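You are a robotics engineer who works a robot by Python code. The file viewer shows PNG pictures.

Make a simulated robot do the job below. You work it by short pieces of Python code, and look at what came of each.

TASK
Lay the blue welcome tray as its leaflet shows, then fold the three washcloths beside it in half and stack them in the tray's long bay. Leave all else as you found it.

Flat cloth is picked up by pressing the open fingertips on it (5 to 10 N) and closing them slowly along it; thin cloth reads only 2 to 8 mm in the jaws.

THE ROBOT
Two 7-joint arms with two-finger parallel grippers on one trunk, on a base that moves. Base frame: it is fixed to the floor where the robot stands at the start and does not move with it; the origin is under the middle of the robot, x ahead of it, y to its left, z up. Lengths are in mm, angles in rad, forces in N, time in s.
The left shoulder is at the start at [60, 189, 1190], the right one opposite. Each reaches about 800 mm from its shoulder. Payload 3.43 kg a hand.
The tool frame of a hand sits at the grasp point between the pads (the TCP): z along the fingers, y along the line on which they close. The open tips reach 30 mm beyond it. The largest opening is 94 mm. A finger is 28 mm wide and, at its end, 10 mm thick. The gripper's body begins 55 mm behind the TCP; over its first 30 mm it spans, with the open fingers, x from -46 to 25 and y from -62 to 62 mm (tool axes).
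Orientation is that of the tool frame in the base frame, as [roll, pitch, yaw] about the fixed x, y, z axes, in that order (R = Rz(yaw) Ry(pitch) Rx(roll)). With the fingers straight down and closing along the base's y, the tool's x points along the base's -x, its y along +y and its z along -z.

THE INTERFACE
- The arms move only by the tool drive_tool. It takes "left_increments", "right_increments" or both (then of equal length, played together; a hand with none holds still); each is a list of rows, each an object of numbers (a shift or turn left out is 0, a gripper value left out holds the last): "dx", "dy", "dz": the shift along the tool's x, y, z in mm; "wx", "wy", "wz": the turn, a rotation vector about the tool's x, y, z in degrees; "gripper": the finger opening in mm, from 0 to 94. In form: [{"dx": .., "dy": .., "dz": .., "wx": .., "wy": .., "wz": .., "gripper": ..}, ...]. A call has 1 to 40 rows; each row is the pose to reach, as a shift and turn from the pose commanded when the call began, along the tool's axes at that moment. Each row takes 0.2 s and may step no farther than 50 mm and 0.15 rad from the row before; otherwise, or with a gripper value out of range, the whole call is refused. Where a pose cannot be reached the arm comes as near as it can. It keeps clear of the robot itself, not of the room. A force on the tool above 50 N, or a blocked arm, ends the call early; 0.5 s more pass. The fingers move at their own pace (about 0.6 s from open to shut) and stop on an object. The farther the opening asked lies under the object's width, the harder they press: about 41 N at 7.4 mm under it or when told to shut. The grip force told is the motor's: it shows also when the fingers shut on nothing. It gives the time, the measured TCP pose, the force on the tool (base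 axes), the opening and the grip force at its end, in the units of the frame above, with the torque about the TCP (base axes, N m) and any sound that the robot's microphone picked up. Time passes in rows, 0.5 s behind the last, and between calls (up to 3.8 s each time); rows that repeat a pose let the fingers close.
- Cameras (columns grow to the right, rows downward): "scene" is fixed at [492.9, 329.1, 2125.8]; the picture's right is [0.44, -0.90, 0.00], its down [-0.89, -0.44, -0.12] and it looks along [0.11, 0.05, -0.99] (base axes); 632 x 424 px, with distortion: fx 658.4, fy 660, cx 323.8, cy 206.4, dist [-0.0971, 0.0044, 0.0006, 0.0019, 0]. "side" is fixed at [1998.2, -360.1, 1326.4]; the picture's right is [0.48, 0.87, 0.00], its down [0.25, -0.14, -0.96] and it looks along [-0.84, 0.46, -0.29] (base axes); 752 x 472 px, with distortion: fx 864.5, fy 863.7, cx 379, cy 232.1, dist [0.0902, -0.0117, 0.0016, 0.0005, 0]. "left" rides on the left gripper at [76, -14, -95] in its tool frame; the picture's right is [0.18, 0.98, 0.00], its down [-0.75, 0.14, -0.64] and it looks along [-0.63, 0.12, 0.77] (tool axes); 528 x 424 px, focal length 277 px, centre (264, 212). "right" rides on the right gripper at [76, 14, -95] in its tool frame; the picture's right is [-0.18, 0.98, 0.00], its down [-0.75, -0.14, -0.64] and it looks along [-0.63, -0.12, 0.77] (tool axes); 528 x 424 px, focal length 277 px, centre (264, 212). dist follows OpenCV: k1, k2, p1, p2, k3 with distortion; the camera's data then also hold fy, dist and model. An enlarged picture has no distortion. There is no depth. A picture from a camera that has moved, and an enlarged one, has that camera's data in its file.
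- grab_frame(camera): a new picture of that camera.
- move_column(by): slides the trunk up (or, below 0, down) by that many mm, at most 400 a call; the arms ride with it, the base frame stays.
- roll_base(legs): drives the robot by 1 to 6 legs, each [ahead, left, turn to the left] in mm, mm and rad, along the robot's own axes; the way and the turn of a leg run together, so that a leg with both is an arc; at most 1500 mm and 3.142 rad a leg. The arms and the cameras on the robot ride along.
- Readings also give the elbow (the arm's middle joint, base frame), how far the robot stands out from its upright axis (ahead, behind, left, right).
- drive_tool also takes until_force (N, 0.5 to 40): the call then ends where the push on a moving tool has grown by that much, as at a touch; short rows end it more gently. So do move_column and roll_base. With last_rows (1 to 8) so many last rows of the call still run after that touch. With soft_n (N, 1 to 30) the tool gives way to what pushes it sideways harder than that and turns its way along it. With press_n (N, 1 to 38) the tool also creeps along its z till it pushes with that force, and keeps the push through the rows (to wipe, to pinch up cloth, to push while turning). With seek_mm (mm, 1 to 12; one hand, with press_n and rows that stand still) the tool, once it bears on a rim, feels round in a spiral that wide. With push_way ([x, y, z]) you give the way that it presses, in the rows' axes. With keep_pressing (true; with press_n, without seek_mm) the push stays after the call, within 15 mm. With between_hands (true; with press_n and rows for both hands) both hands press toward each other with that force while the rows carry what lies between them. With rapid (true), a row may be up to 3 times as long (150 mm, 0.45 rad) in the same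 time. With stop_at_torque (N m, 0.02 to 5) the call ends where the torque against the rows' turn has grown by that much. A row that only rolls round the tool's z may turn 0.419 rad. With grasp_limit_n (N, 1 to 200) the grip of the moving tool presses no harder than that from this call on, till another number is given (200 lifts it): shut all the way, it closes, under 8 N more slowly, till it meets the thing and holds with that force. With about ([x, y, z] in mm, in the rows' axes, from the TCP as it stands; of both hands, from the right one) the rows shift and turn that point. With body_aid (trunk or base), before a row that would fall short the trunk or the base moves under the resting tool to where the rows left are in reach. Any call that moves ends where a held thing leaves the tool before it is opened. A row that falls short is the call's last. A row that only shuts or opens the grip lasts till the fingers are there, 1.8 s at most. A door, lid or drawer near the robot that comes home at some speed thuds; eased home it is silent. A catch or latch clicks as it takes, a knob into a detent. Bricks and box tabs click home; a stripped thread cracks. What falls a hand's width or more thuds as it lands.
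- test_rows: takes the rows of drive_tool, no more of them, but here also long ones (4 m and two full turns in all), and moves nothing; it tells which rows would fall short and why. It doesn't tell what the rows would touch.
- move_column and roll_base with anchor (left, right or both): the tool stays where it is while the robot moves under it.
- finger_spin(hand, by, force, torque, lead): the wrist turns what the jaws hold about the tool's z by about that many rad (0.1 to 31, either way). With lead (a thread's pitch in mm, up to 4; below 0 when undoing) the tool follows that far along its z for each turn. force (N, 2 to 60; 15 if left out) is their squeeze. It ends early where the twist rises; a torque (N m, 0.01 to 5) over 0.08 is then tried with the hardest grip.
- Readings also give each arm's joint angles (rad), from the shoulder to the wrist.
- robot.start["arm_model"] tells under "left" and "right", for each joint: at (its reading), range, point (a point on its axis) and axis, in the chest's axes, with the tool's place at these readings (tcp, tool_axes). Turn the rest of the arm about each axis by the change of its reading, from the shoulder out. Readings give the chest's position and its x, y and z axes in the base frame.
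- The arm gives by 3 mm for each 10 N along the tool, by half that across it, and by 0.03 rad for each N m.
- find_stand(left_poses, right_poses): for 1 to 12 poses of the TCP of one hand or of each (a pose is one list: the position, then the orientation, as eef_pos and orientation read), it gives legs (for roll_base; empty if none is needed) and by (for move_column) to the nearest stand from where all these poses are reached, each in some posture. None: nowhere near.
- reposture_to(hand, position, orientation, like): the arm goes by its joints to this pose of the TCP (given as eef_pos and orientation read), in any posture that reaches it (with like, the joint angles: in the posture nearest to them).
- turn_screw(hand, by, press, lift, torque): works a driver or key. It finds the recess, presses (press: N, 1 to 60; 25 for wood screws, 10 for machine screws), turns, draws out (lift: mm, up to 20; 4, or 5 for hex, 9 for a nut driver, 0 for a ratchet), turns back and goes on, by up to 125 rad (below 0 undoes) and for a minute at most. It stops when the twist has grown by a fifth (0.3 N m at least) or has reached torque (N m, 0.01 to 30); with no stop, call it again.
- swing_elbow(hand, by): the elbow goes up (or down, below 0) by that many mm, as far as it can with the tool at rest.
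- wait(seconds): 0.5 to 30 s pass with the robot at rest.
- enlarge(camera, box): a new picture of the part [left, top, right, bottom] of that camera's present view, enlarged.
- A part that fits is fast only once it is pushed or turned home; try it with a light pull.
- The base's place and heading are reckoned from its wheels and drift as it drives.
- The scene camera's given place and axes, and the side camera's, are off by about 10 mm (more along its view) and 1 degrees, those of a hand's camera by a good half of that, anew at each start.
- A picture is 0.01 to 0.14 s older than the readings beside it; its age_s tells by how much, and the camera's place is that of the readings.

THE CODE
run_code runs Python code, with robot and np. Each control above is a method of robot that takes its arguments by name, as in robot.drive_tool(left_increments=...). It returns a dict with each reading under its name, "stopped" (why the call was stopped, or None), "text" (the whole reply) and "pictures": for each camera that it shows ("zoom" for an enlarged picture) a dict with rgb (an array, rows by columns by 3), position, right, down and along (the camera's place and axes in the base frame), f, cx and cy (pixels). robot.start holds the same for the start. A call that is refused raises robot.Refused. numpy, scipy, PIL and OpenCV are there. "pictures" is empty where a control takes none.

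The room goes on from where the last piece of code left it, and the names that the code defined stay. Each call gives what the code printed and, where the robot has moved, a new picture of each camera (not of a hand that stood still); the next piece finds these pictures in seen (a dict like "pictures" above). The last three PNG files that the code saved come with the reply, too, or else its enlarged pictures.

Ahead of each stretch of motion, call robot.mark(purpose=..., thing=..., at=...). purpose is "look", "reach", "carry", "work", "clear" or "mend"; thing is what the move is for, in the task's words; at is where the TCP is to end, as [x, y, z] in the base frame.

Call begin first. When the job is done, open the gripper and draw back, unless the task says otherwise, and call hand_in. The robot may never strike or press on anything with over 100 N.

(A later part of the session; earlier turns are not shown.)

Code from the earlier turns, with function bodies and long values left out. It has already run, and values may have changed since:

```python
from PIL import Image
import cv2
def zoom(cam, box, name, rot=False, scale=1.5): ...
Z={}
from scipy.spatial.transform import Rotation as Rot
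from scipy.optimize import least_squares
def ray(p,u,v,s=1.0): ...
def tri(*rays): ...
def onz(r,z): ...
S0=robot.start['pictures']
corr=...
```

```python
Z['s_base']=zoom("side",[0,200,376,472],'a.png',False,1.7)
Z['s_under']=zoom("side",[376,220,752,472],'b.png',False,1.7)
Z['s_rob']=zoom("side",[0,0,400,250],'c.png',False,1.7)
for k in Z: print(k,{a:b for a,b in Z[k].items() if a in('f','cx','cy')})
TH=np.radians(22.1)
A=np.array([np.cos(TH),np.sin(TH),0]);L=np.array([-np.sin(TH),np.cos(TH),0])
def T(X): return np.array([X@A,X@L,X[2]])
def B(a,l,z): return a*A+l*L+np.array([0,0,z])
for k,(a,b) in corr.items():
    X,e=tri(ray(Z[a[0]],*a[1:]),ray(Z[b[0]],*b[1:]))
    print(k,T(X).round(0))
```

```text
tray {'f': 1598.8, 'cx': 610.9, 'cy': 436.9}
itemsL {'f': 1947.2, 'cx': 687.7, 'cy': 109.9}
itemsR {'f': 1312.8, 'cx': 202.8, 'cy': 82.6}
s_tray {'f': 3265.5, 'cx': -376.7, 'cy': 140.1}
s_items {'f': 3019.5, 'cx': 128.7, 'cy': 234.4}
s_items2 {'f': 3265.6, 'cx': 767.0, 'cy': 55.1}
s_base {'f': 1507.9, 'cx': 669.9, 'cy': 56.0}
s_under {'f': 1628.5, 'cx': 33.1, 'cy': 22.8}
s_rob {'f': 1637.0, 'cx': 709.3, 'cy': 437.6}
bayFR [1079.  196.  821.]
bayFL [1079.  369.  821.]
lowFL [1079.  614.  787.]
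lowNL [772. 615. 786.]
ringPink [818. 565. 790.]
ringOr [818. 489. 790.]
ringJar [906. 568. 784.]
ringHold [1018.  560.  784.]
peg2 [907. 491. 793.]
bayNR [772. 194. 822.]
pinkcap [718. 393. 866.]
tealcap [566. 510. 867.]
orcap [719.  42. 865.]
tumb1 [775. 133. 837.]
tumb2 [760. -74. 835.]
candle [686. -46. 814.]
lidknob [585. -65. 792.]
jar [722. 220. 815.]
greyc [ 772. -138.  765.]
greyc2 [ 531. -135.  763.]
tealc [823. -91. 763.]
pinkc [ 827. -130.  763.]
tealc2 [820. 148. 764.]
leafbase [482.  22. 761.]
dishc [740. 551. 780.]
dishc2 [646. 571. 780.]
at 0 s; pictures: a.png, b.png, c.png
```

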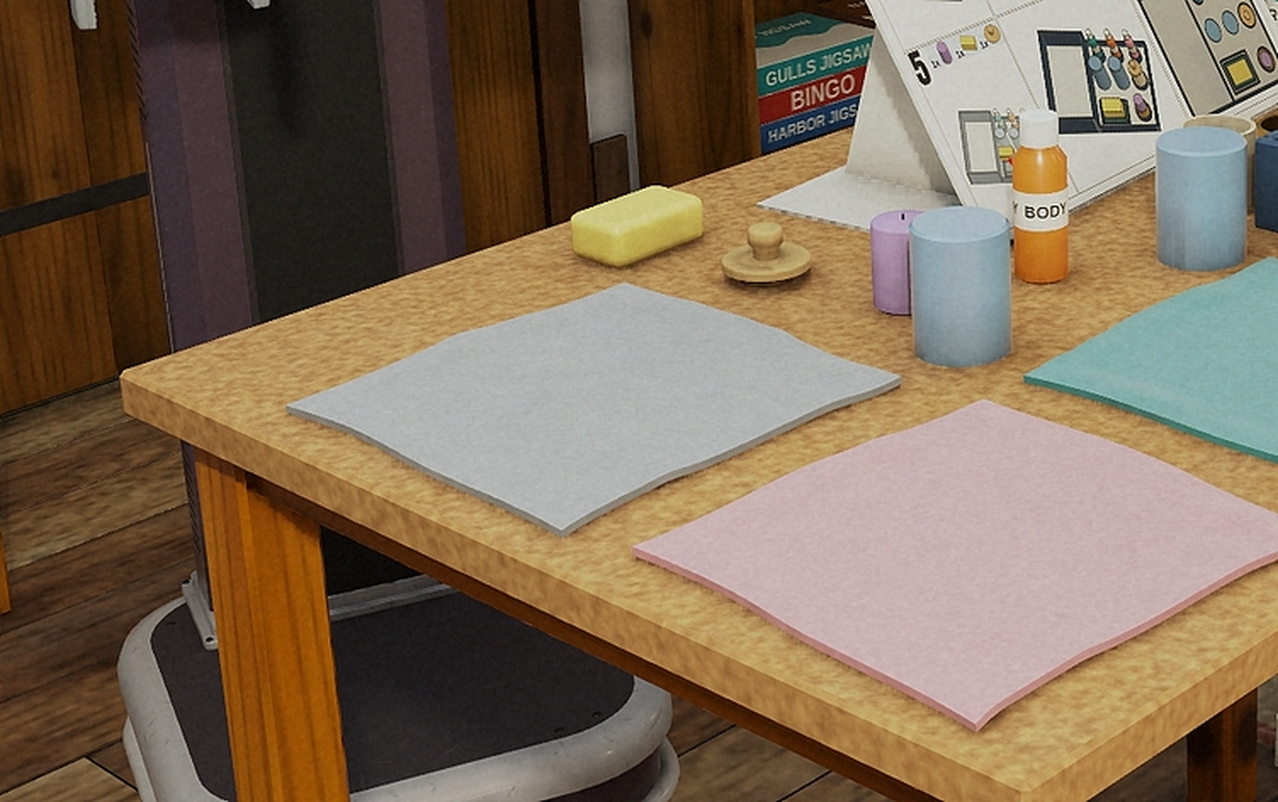

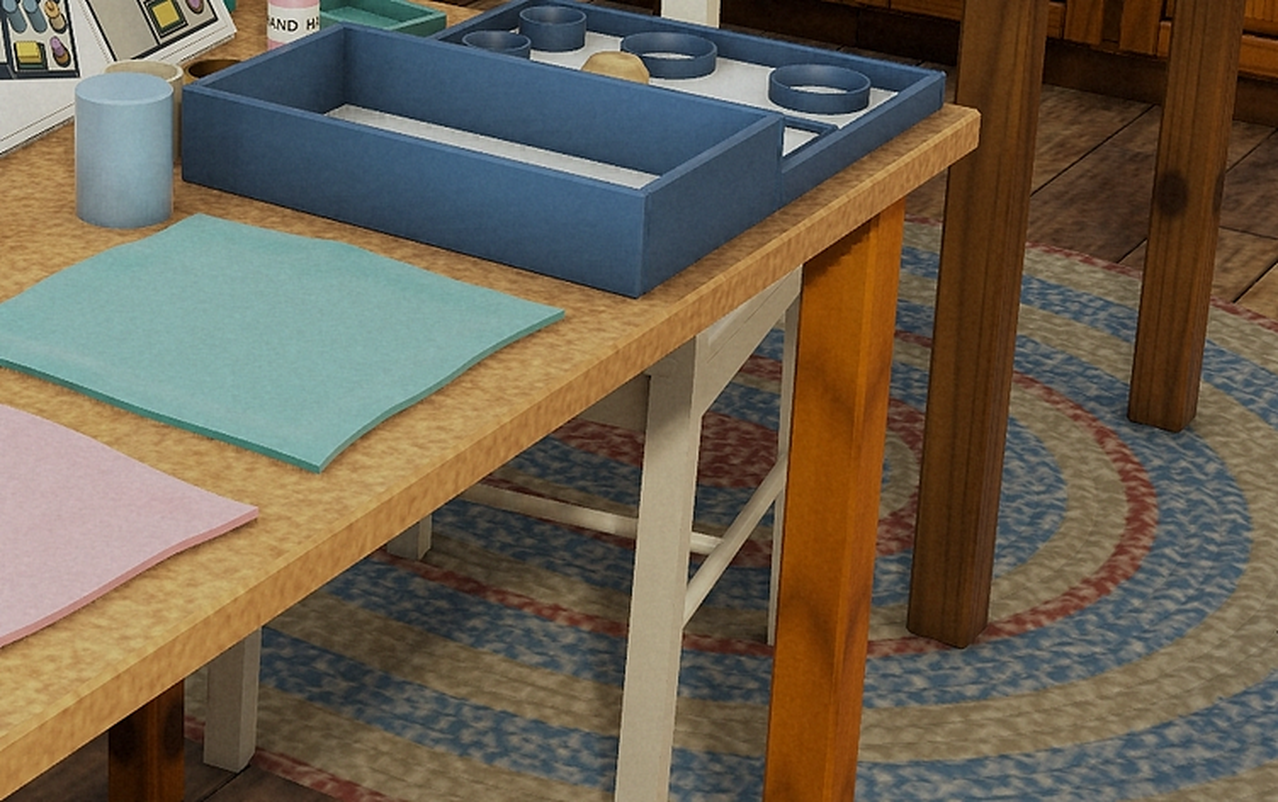

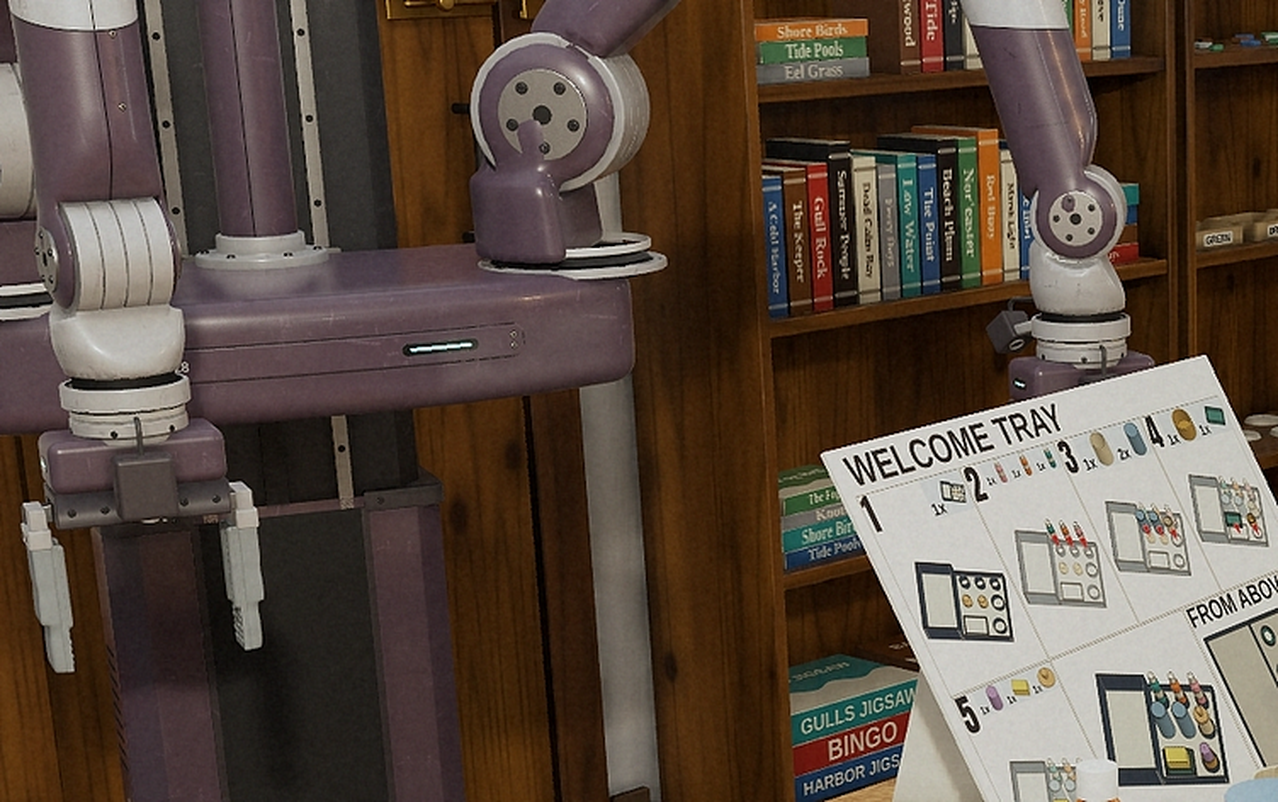

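```python
def proj(p,X,s=1.0):
    X=np.atleast_2d(np.array(X,float))-np.array(p['position'])
    z=X@np.array(p['along']); x=X@np.array(p['right'])/z; y=X@np.array(p['down'])/z
    if 'dist' in p:
        k1,k2,p1,p2,k3=p['dist']; r2=x*x+y*y; c=1+k1*r2+k2*r2**2+k3*r2**3
        x,y=x*c+2*p1*x*y+p2*(r2+2*x*x), y*c+p1*(r2+2*y*y)+2*p2*x*y
    u=x*p['f']+p['cx']; v=y*p.get('fy',p['f'])+p['cy']
    return np.stack([(u+.5)*s-.5,(v+.5)*s-.5],1)
p=Z['s_under']
for n,uv in [('chair near-front foot',(228,765)),('chair near-back foot',(408,557)),('chair far-back foot',(775,645)),('other table leg1',(950,640)),('other leg2',(1160,428))]:
    print(n,T(onz(ray(p,*uv,1.7),0)).round(0))
def onplane(r,n,c):
    o,d=r; return o+d*(c-o@n)/(d@n)
for l in (250,300,350,400): print('chair far front leg',T(onplane(ray(p,670,420,1.7),L,l)).round(0))
for a in (1040,1060,1075): print('table leg',T(onplane(ray(p,880,230,1.7),A,a)).round(0),T(onplane(ray(p,803,270,1.7),A,a)).round(0))
p=Z['s_base']
for z in (150,200,250):
    print(z,[onz(ray(p,*uv,1.7),z).round(0) for uv in [(120,670),(670,715),(420,590),(210,645),(450,790)]])
p=Z['s_rob']
for x in (80,100,120,140): print('chest',x,[onplane(ray(p,*uv,1.7),np.array([1.,0,0]),x).round(0) for uv in [(625,378),(625,285),(200,412)]])
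for x in (-140,-100,-60): print('col',x,[onplane(ray(p,*uv,1.7),np.array([1.,0,0]),x).round(0) for uv in [(200,520),(362,510),(440,500),(100,535)]])
Z['base']=zoom("scene",[230,330,450,424],'a.png',False,1.7)
Z['floorR']=zoom("scene",[432,0,632,424],'b.png',False,1.7)
im=Image.fromarray(S0['right']['rgb']).resize((1056,848)); im.save('c.png')
print(T(onz(ray(S0['right'],0,215),0)),T(onz(ray(S0['right'],60,250),0)),T(onz(ray(S0['right'],270,88),0)),T(onz(ray(S0['right'],180,255),0)))
print(T(onz(ray(S0['side'],2,375),0)),T(onz(ray(S0['side'],2,322),0)),T(onz(ray(S0['side'],2,470),0)))
for uv in [(631,0),(631,423),(631,200),(300,0),(0,0)]: print(uv,T(onz(ray(S0['scene'],*uv),0)).round(0))
```

```text
chair near-front foot [466. 707.   0.]
chair near-back foot [ 378. 1149.    0.]
chair far-back foot [ 751. 1215.    0.]
other table leg1 [ 879. 1331.    0.]
other leg2 [ 876. 1956.    0.]
chair far front leg [1083.  250.  673.]
chair far front leg [1060.  300.  649.]
chair far front leg [1036.  350.  624.]
chair far front leg [1012.  400.  600.]
table leg [1040.  646.  661.] [1040.  522.  670.]
table leg [1060.  595.  681.] [1060.  474.  690.]
table leg [1075.  557.  696.] [1075.  439.  704.]
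150 [array([-291., -159.,  150.]), array([ 29., 256., 150.]), array([-315.,  120.,  150.]), array([-300.,  -78.,  150.]), array([ 57.,  53., 150.])]
200 [array([-194., -167.,  200.]), array([113., 229., 200.]), array([-216.,  100.,  200.]), array([-202.,  -90.,  200.]), array([139.,  36., 200.])]
250 [array([ -97., -176.,  250.]), array([197., 203., 250.]), array([-118.,   80.,  250.]), array([-105., -102.,  250.]), array([222.,  18., 250.])]
chest 80 [array([  80.,  232., 1011.]), array([  80.,  236., 1076.]), array([  80.,  -57., 1011.])]
chest 100 [array([ 100.,  226., 1014.]), array([ 100.,  230., 1079.]), array([ 100.,  -60., 1014.])]
chest 120 [array([ 120.,  220., 1017.]), array([ 120.,  224., 1081.]), array([ 120.,  -63., 1017.])]
chest 140 [array([ 140.,  213., 1021.]), array([ 140.,  217., 1084.]), array([ 140.,  -67., 1021.])]
col -140 [array([-140.,  -30.,  894.]), array([-140.,   88.,  890.]), array([-140.,  148.,  892.]), array([-140., -101.,  890.])]
col -100 [array([-100.,  -36.,  902.]), array([-100.,   80.,  898.]), array([-100.,  138.,  900.]), array([-100., -106.,  899.])]
col -60 [array([-60., -43., 910.]), array([-60.,  71., 906.]), array([-60., 129., 908.]), array([ -60., -111.,  907.])]
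[  206.33424748 -1763.97772129     0.        ] [  509.66891507 -1748.11232702     0.        ] [ 414.2326436  -349.72619841    0.        ] [  887.70885844 -1225.00560462     0.        ]
[-1006.05765097   238.44348881     0.        ] [-1453.21719771   481.82636807     0.        ] [-443.58833094  -66.18032257    0.        ]
(631, 0) [1647. -880.    0.]
(631, 423) [ 217. -897.    0.]
(631, 200) [ 940. -878.    0.]
(300, 0) [1549.  271.    0.]
(0, 0) [1494. 1330.    0.]
at 0 s; pictures: a.png, b.png, c.png
```

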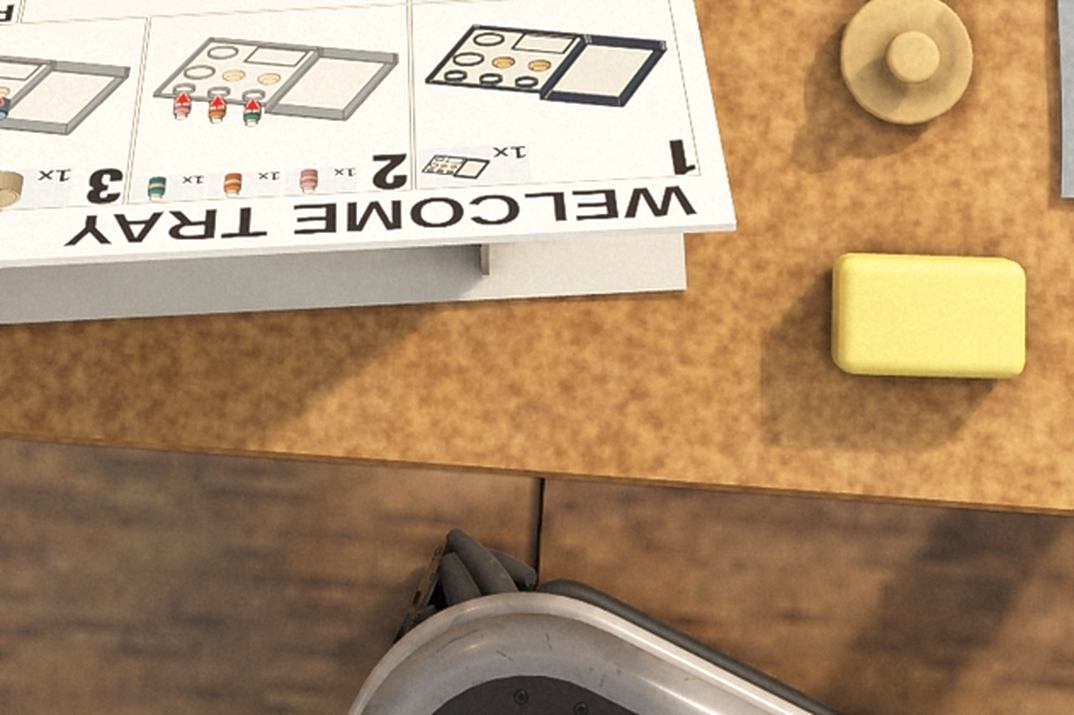

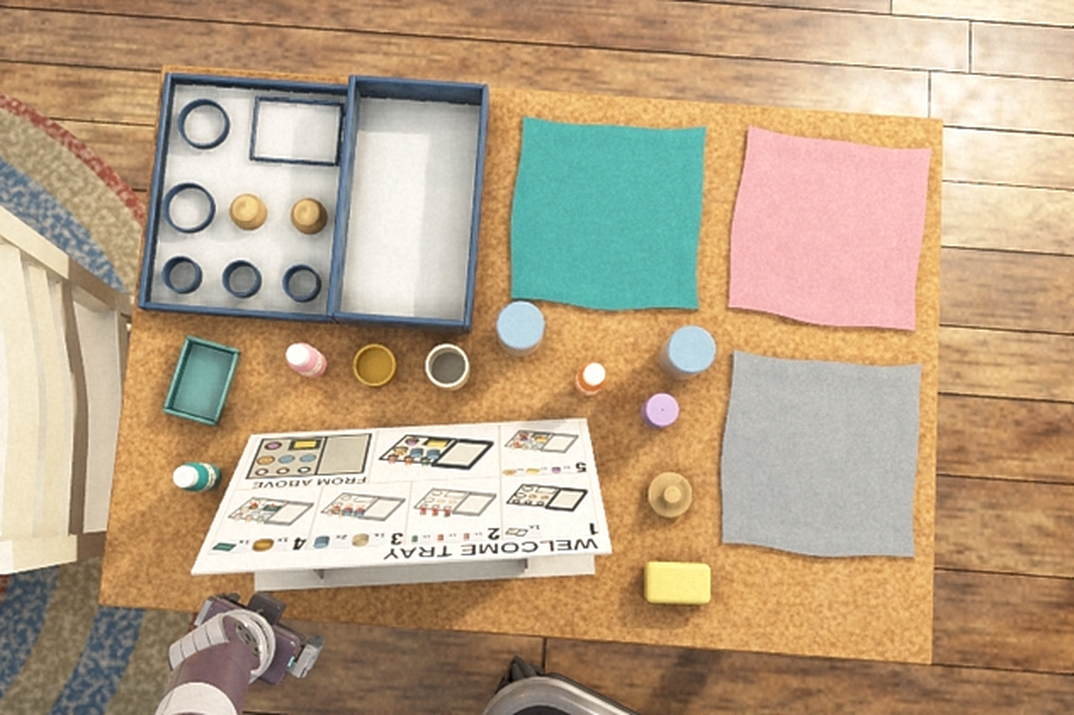

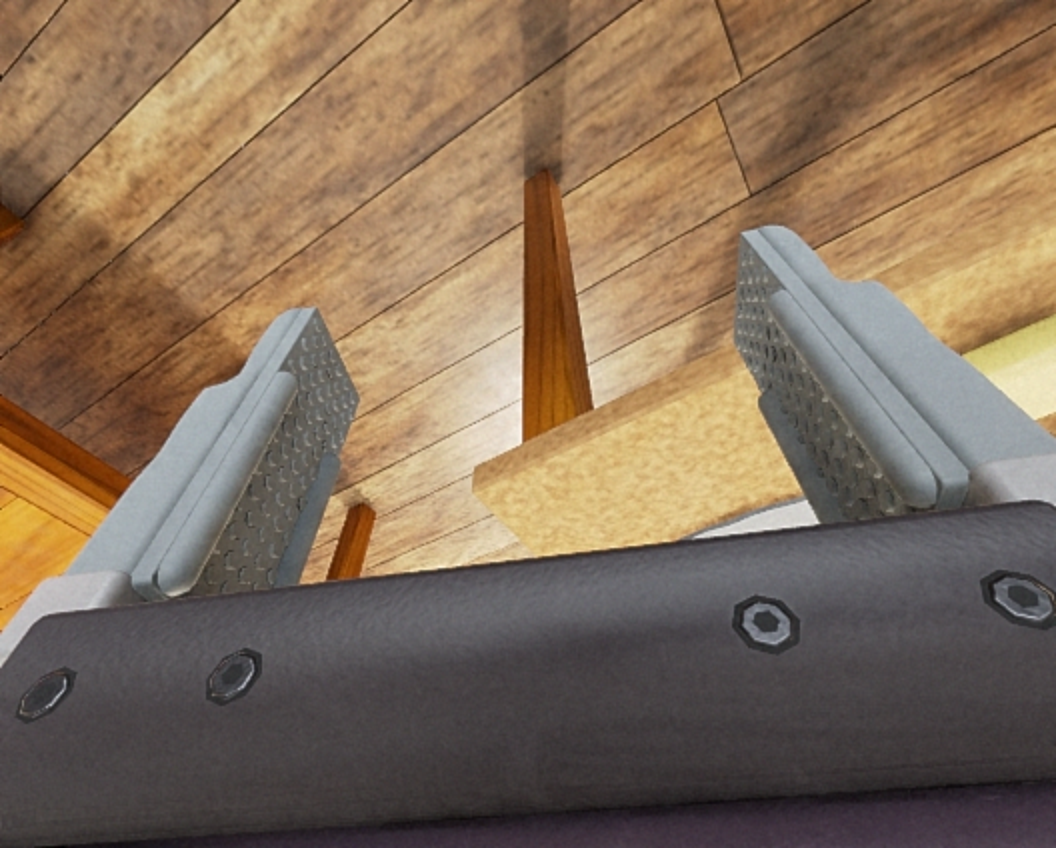

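```python
Z['r1']=zoom("right",[0,60,240,320],'a.png',False,2)
print({a:b for a,b in Z['r1'].items() if a!='rgb'})
for uv in [(0,105),(10,113),(0,122),(0,198),(62,238),(0,218),(50,255),(180,253),(165,290)]:
    print(uv,[T(onz(ray(S0['right'],*uv),z)).round(0) for z in (0,450,750)])
Z['l1']=zoom("left",[330,0,528,424],'b.png',False,2)
```

```text
{'position': array([ 237. , -134.3, 1026.5]), 'right': array([ 0.1811,  0.9835, -0.0039]), 'down': array([ 0.7607, -0.1376,  0.6344]), 'along': array([ 0.6233, -0.1178, -0.7731]), 'f': 451.8, 'cx': 430.5, 'cy': 247.9, 'age_s': 0.124}
(0, 105) [array([  -65., -1213.,     0.]), array([  37., -775.,  450.]), array([ 106., -483.,  750.])]
(10, 113) [array([  -30., -1212.,     0.]), array([  57., -774.,  450.]), array([ 115., -483.,  750.])]
(0, 122) [array([  -33., -1279.,     0.]), array([  56., -812.,  450.]), array([ 115., -501.,  750.])]
(0, 198) [array([  153., -1656.,     0.]), array([  160., -1024.,   450.]), array([ 165., -602.,  750.])]
(62, 238) [array([  461., -1654.,     0.]), array([  333., -1023.,   450.]), array([ 248., -602.,  750.])]
(0, 218) [array([  216., -1784.,     0.]), array([  196., -1096.,   450.]), array([ 182., -637.,  750.])]
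(50, 255) [array([  504., -1833.,     0.]), array([  357., -1123.,   450.]), array([ 259., -650.,  750.])]
(180, 253) [array([  876., -1214.,     0.]), array([ 566., -775.,  450.]), array([ 359., -483.,  750.])]
(165, 290) [array([ 1078., -1532.,     0.]), array([ 679., -954.,  450.]), array([ 414., -569.,  750.])]
at 0 s; pictures: a.png, b.png
```

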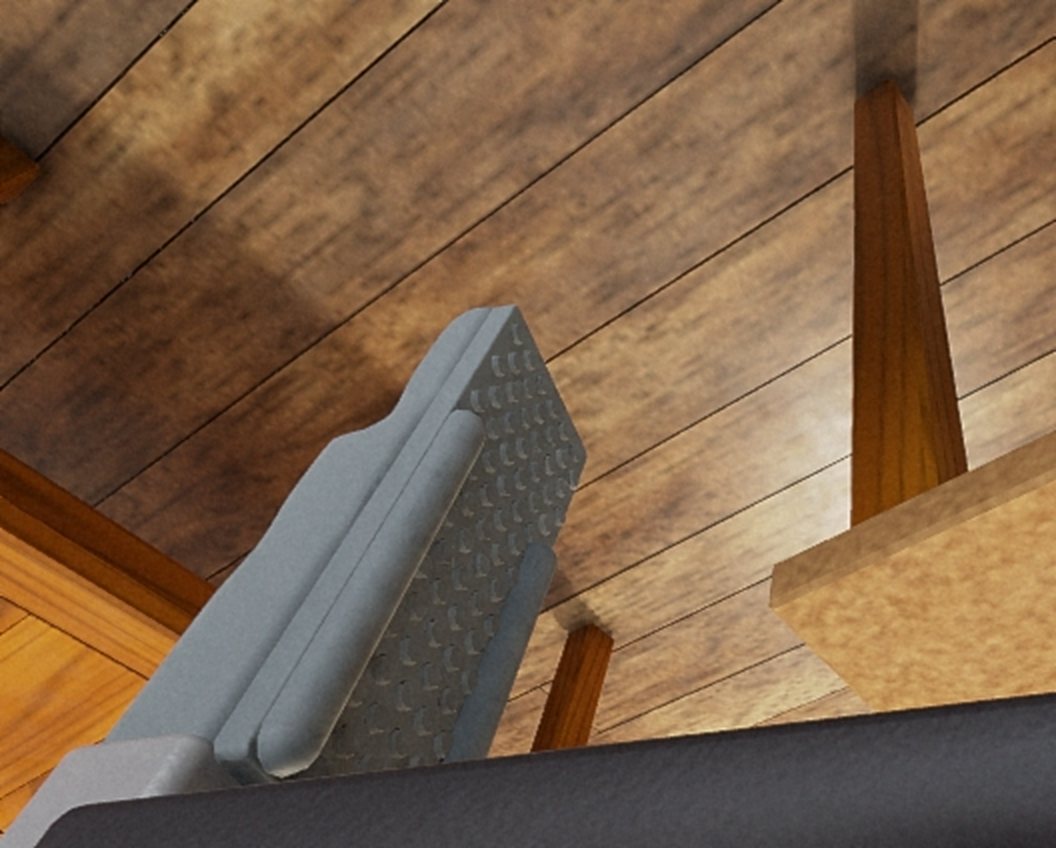

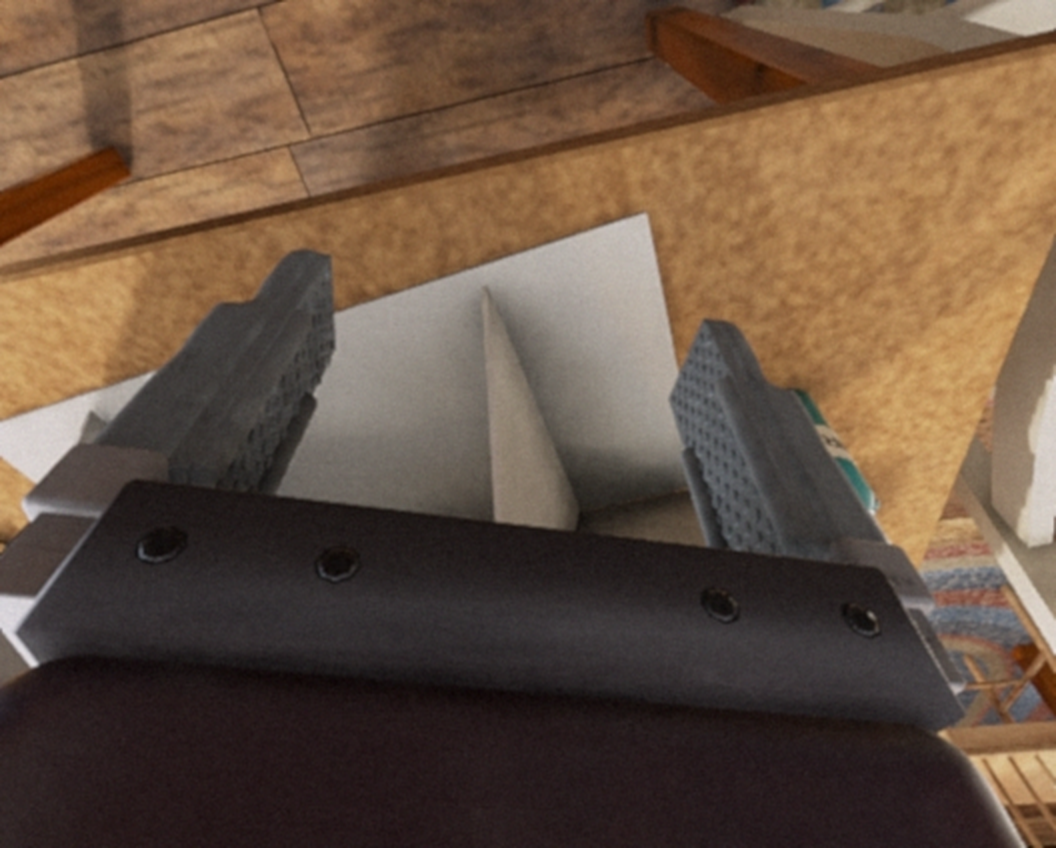

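```python
AM=robot.start['arm_model']
def fk(hand,q):
    m=AM[hand]; R=np.eye(3); t=np.zeros(3); pts=[]
    for i in range(7):
        ax=np.array(m['axis'][i]);ax=ax/np.linalg.norm(ax); p=np.array(m['point'][i])
        pts.append(R@p+t)
        Ri=Rot.from_rotvec(ax*(q[i]-m['at'][i])).as_matrix()
        t=t+R@(p-Ri@p); R=R@Ri
    return R@np.array(m['tcp'])+t, R@np.array(m['tool_axes']).T, np.array(pts)
def ik(hand,pos,Rm,q0=None):
    m=AM[hand]; rg=np.array(m['range']); lo,hi=rg[:,0]+.03,rg[:,1]-.03
    sh=np.array(m['point'][1]); az=np.arctan2(pos[1]-sh[1],pos[0]-sh[0])
    best=None
    for q7 in ([None] if q0 is not None else (0,2,-2)):
        q=np.array(q0,float) if q0 is not None else np.array([az if hand=='left' else -az,0.8,0.4,1.3,0,0.2,q7])
        q=np.clip(q,lo+1e-3,hi-1e-3)
        def f(q):
            p,R,_=fk(hand,q); return np.r_[p-pos,200*Rot.from_matrix(R.T@Rm).as_rotvec()]
        s=least_squares(f,q,bounds=(lo,hi),max_nfev=60)
        if best is None or s.cost<best.cost: best=s
        if s.cost<0.05: break
    return best.x,np.sqrt(2*best.cost)
def Rz(t): return Rot.from_euler('z',t,degrees=True).as_matrix()
def Rtool(camdir,tilt=0):
    # fingers down, tool x (camera side) toward azimuth camdir (deg); tilt>0 leans the hand's back toward the camera side
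    x=np.array([np.cos(np.radians(camdir)),np.sin(np.radians(camdir)),0]); z=np.array([0,0,-1.]); y=np.cross(z,x)
    return np.stack([x,y,z],1)@Rot.from_euler('y',-tilt,degrees=True).as_matrix()
print(Rtool(0,20)[:,2])
def check(stand,zs,items):
    a,l,h=stand; Rb=Rz(h); out=[]
    for n,hand,P,cd,tl in items:
        pos=Rb.T@(np.array(P,float)-np.array([a,l,zs])); q,e=ik(hand,pos,Rb.T@Rtool(cd,tl))
        print(f"{n:10s}{hand:6s} err {e:5.1f} x,y {pos[:2].round(0)} q {q.round(2)}")
items=[('pink','right',(718,393,845),0,0),('ringP','right',(818,565,850),0,0),('teal','right',(566,510,845),0,25),('ringT','right',(818,413,850),0,25),
('orange','left',(719,42,845),0,0),('ringO','left',(818,489,850),0,0),
('jar','right',(722,220,820),-90,0),('ringJ','right',(906,568,825),-90,0),
('tumb1','left',(775,133,830),-90,0),('peg2','left',(907,491,836),-90,0),('tumb2','left',(760,-74,830),-90,0),('peg1','left',(907,415,836),-90,0),
('holder','right',(720,310,800),0,0),('ringH','right',(1018,560,806),0,0),('dish','right',(690,535,795),10,0),('frame','right',(1020,435,800),-90,0),
('candle','left',(686,-46,815),0,0),('cand->','left',(1018,560,825),0,0)]
for zs in (1190,1130):
    print(zs); check((1240,260,180),zs,items)
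```

```text
[-0.34202014  0.         -0.93969262]
1190
pink      right  err   0.0 x,y [ 522. -133.] q [-0.12  1.11  0.19  1.33 -0.    0.51  0.12]
ringP     right  err   0.0 x,y [ 422. -305.] q [ 0.31  0.85  0.42  1.62 -0.01  0.25 -0.3 ]
teal      right  err   0.0 x,y [ 674. -250.] q [ 0.11  1.28  0.4   0.61  0.11  0.42 -0.21]
ringT     right  err   0.0 x,y [ 422. -153.] q [-0.13  0.55  0.92  1.67  0.14 -0.44 -0.  ]
orange    left   err   0.0 x,y [521. 218.] q [ 0.07  1.02  0.38  1.22  0.    0.52 -0.07]
ringO     left   err   0.0 x,y [ 422. -229.] q [-0.85  1.6  -0.32  0.97  0.    0.89  0.85]
jar       right  err   0.0 x,y [518.  40.] q [-0.46  1.5  -0.23  1.22 -0.    0.66  2.04]
ringJ     right  err   0.0 x,y [ 334. -308.] q [ 0.41  0.69  0.75  1.7  -0.2   0.01  1.36]
tumb1     left   err   0.0 x,y [465. 127.] q [-0.15  0.94  0.45  1.43  0.    0.33 -1.43]
peg2      left   err   0.0 x,y [ 333. -231.] q [-0.99  1.1   0.48  0.87  0.    0.7  -0.58]
tumb2     left   err   0.0 x,y [480. 334.] q [ 0.33  1.25 -0.08  1.58  0.    0.39 -1.91]
peg1      left   err   0.0 x,y [ 333. -155.] q [-0.9   0.97  0.44  1.3   0.    0.44 -0.68]
holder    right  err   0.0 x,y [520. -50.] q [-0.29  1.21  0.34  1.02 -0.    0.57  0.3 ]
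ringH     right  err   0.0 x,y [ 222. -300.] q [ 0.59  0.25  1.49  1.51  0.01 -0.1  -0.61]
dish      right  err   0.0 x,y [ 550. -275.] q [ 0.17  1.41  0.    1.14 -0.    0.59 -0.34]
frame     right  err   0.0 x,y [ 220. -175.] q [-0.09  0.41  1.34  1.71  0.   -0.32  1.66]
candle    left   err   0.0 x,y [554. 306.] q [ 0.23  1.14  0.79  0.35  0.    0.86 -0.24]
cand->    left   err   0.0 x,y [ 222. -300.] q [-1.25  1.33  0.1   1.03  0.    0.68  1.25]
1130
pink      right  err   0.0 x,y [ 522. -133.] q [-0.12  0.85  0.41  1.26 -0.    0.62  0.12]
ringP     right  err   0.0 x,y [ 422. -305.] q [ 0.31  0.57  0.61  1.57 -0.    0.39 -0.3 ]
teal      right  err   0.0 x,y [ 674. -250.] q [ 0.11  1.15  0.27  0.88  0.12  0.41 -0.21]
ringT     right  err   0.0 x,y [ 422. -153.] q [-0.13  0.14  1.19  1.58  0.27 -0.21 -0.15]
orange    left   err   0.0 x,y [521. 218.] q [ 0.07  0.82  0.46  1.24  0.    0.62 -0.07]
ringO     left   err   0.0 x,y [ 422. -229.] q [-0.85  1.32 -0.08  0.97  0.    0.93  0.85]
jar       right  err   0.1 x,y [518.  40.] q [-0.46  1.37 -0.29  1.36 -0.    0.71  2.04]
ringJ     right  err   0.0 x,y [ 334. -308.] q [ 0.41  0.73  0.31  2.09 -0.08  0.02  1.25]
tumb1     left   err   0.0 x,y [465. 127.] q [-0.15  0.87  0.24  1.65  0.    0.38 -1.43]
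peg2      left   err   0.0 x,y [ 333. -231.] q [-0.99  0.95  0.44  1.    0.    0.74 -0.58]
tumb2     left   err   0.0 x,y [480. 334.] q [ 0.33  0.92  0.26  1.46  0.    0.5  -1.91]
peg1      left   err   0.0 x,y [ 333. -155.] q [-0.9   0.84  0.35  1.45  0.    0.5  -0.68]
holder    right  err   0.0 x,y [520. -50.] q [-0.29  1.05  0.31  1.18 -0.    0.6   0.3 ]
ringH     right  err   0.0 x,y [ 222. -300.] q [ 0.59 -0.2   1.62  1.6  -0.01  0.12 -0.58]
dish      right  err   0.0 x,y [ 550. -275.] q [ 0.17  1.11  0.31  1.06 -0.    0.67 -0.34]
frame     right  err   0.0 x,y [ 220. -175.] q [-0.09 -0.06  1.49  1.81  0.01 -0.09  1.65]
candle    left   err   0.0 x,y [554. 306.] q [ 0.23  1.12  0.22  1.08  0.    0.72 -0.24]
cand->    left   err   0.2 x,y [ 222. -300.] q [-1.25  1.28 -0.14  1.29  0.    0.72  1.25]
at 0 s; pictures: none, as the robot has not moved
```

```python
def enl(cam,box): return robot.enlarge(camera=cam,box=[int(b) for b in box])['pictures']['zoom']
def mosaic(cam,x0,y0,x1,y1,F,tw,th):
    # one undistorted virtual picture with focal length F, pieced from enlarged tiles
    tiles=[]
    for y in range(y0,y1,th-8):
        for x in range(x0,x1,tw-8):
            W,H=(632,424) if cam=='scene' else (752,472)
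            xx=min(x,W-tw); yy=min(y,H-th)
            tiles.append(enl(cam,[xx,yy,xx+tw,yy+th]))
    ex=[((-t['cx'])/t['f'],(-t['cy'])/t['f'],(t['rgb'].shape[1]-t['cx'])/t['f'],(t['rgb'].shape[0]-t['cy'])/t['f']) for t in tiles]
    ex=np.array(ex); cx=-ex[:,0].min()*F; cy=-ex[:,1].min()*F; W=int(ex[:,2].max()*F+cx); H=int(ex[:,3].max()*F+cy)
    acc=np.zeros((H,W,3),np.float32); wt=np.zeros((H,W),np.float32)
    for t in tiles:
        s=F/t['f']; M=np.array([[s,0,cx-s*t['cx']],[0,s,cy-s*t['cy']]])
        h,w=t['rgb'].shape[:2]; ww=np.minimum(np.minimum(np.arange(w),np.arange(w)[::-1])[None,:],np.minimum(np.arange(h),np.arange(h)[::-1])[:,None]).astype(np.float32)**2
        ww=cv2.warpAffine(ww,M,(W,H)); acc+=cv2.warpAffine(t['rgb'].astype(np.float32),M,(W,H),flags=cv2.INTER_CUBIC)*ww[...,None]; wt+=ww
    p={k:tiles[0][k] for k in ('position','right','down','along')}
    p.update(f=F,cx=cx,cy=cy,rgb=np.clip(acc/np.maximum(wt,1e-6)[...,None],0,255).astype(np.uint8))
    return p
import time; t0=time.time()
MS=mosaic('scene',70,30,580,390,3600,112,75)
MD=mosaic('side',25,100,680,465,4600,135,85)
print(time.time()-t0,MS['rgb'].shape,MD['rgb'].shape,MS['cx'],MS['cy'],MD['cx'],MD['cy'])
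def crop(p,box,name,s=1.0,draw=None):
    x0,y0,x1,y1=[int(b) for b in box]; im=np.ascontiguousarray(p['rgb'][max(y0,0):y1,max(x0,0):x1])
    if s!=1: im=cv2.resize(im,None,fx=s,fy=s,interpolation=cv2.INTER_CUBIC)
    Image.fromarray(im).save(name)
crop(MS,[100,0,1000,1000],'a.png')
crop(MS,[200,850,1500,1600],'b.png')
Image.fromarray(MD['rgb']).resize((MD['rgb'].shape[1]//3,MD['rgb'].shape[0]//3)).save('c.png')
```

```text
33.01801943778992 (2205, 2973, 3) (1971, 3830, 3) 1431.7947543236742 986.1285399355605 1867.3711746875388 702.3530147349992
at 0 s; pictures: a.png, b.png, c.png
```

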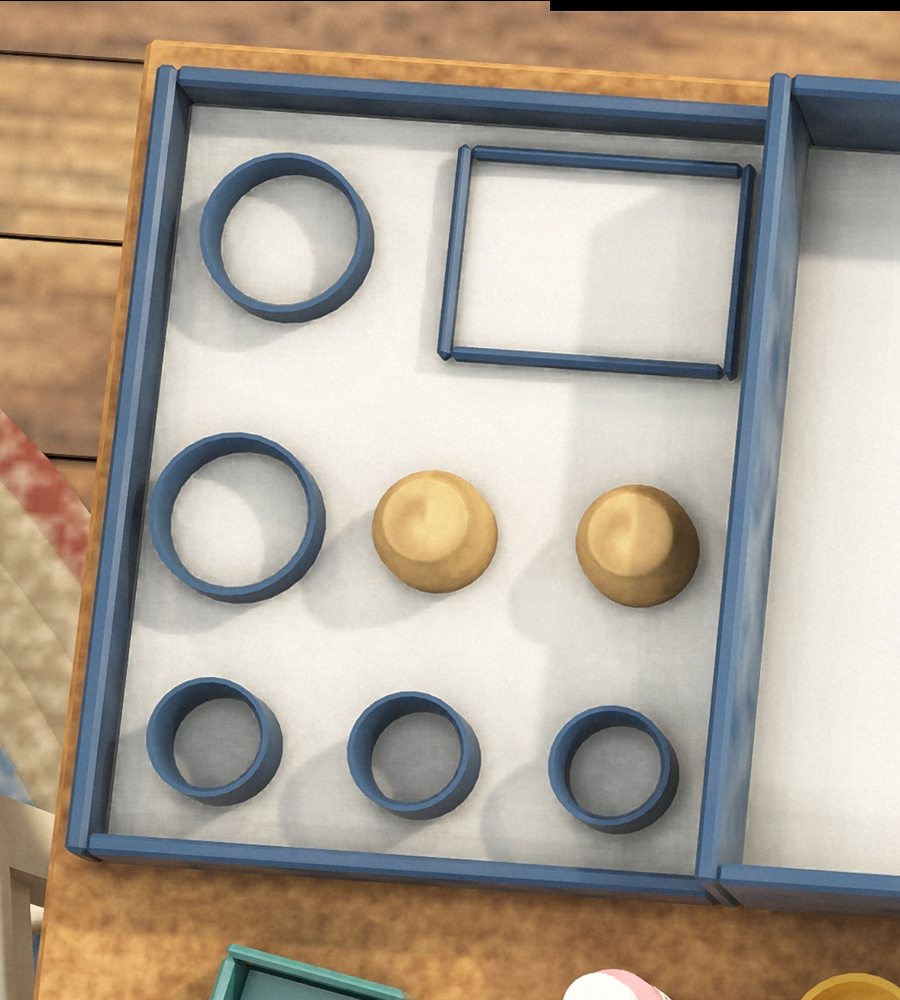

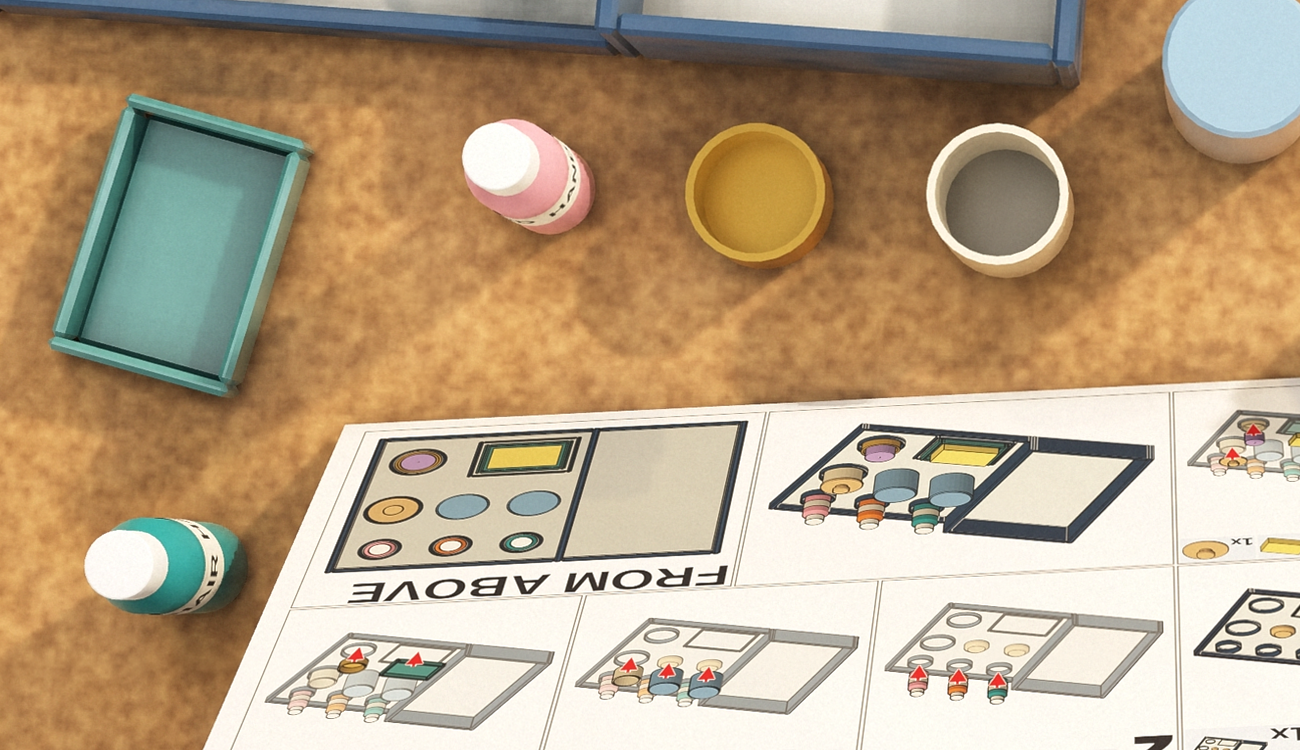

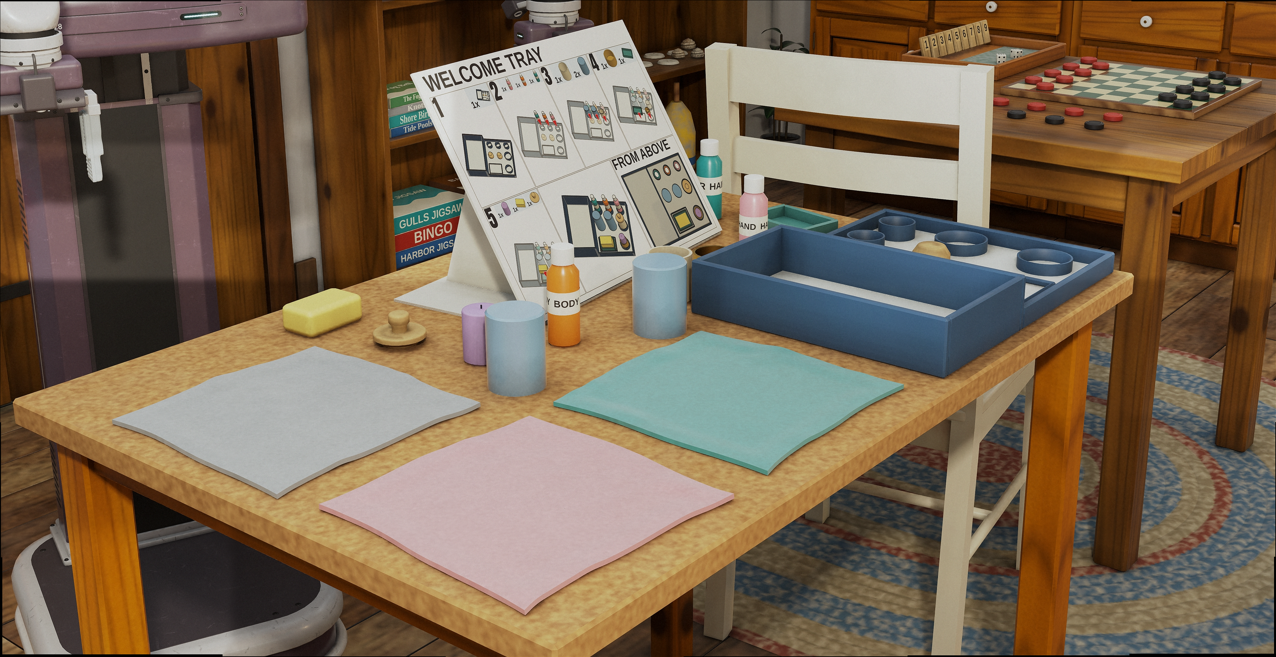

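```python
def sheet(p,pts,name,r=30,s=4,cols=5):
    ims=[]
    for k,(u,v) in pts.items():
        u,v=int(round(u)),int(round(v))
        im=cv2.getRectSubPix(p['rgb'],(2*r+1,2*r+1),(u,v)); im=cv2.resize(im,None,fx=s,fy=s,interpolation=cv2.INTER_CUBIC)
        c=int((r+.5)*s-.5)
        for i in range(-(r//10)*10,r+1,10):
            for j in range(-(r//10)*10,r+1,10):
                cv2.circle(im,(c+i*s,c+j*s),1 if (i or j) else 2,(255,0,0) if not(i or j) else (0,0,0),-1)
        cv2.putText(im,f"{k} {u},{v}",(2,12),0,0.45,(255,255,255),2);cv2.putText(im,f"{k} {u},{v}",(2,12),0,0.45,(0,0,0),1)
        ims.append(im)
    while len(ims)%cols: ims.append(np.zeros_like(ims[0]))
    Image.fromarray(np.vstack([np.hstack(ims[i:i+cols]) for i in range(0,len(ims),cols)])).save(name)
def conv(p,q,u,v,s=1):
    o,d=ray(p,u,v,s); return proj(q,o+d*1000)[0]
sc={'t_nl':(319,180),'t_nr':(433,183),'t_fr':(438,71),'t_fl':(327,65),'p_nl':(452,182),'p_nr':(563,195),'p_fr':(572,85),'p_fl':(464,71),
    'g_nl':(448,324),'g_nr':(562,332),'g_fr':(567,216),'g_fl':(456,208),'tabNR':(572,396),'tabFR':(579,67),'tabFL':(111,39),'leafR':(381,332),'leafL':(128,342),'leafB':(371,344)}
sd={'t_nl':(697,331),'t_nr':(554,403),'t_fr':(768,471),'t_fl':(904,384),'p_nl':(531,416),'p_nr':(319,505),'p_fr':(526,610),'p_fl':(734,494),
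    'g_nl':(313,347),'g_nr':(112,420),'g_fr':(277,493),'g_fl':(479,402),'tabNR':(14,402),'tabFR':(562,655),'tabFL':(1133,274),'leafR':(411,74),'leafL':(623,20),'leafB':(394,299)}
sc2={k:conv(S0['scene'],MS,*v) for k,v in sc.items()}
sd2={k:(v[0]*3+1,v[1]*3+1) for k,v in sd.items()}
sheet(MS,sc2,'a.png'); sheet(MD,sd2,'b.png')
```

```text
at 0 s; pictures: a.png, b.png
```

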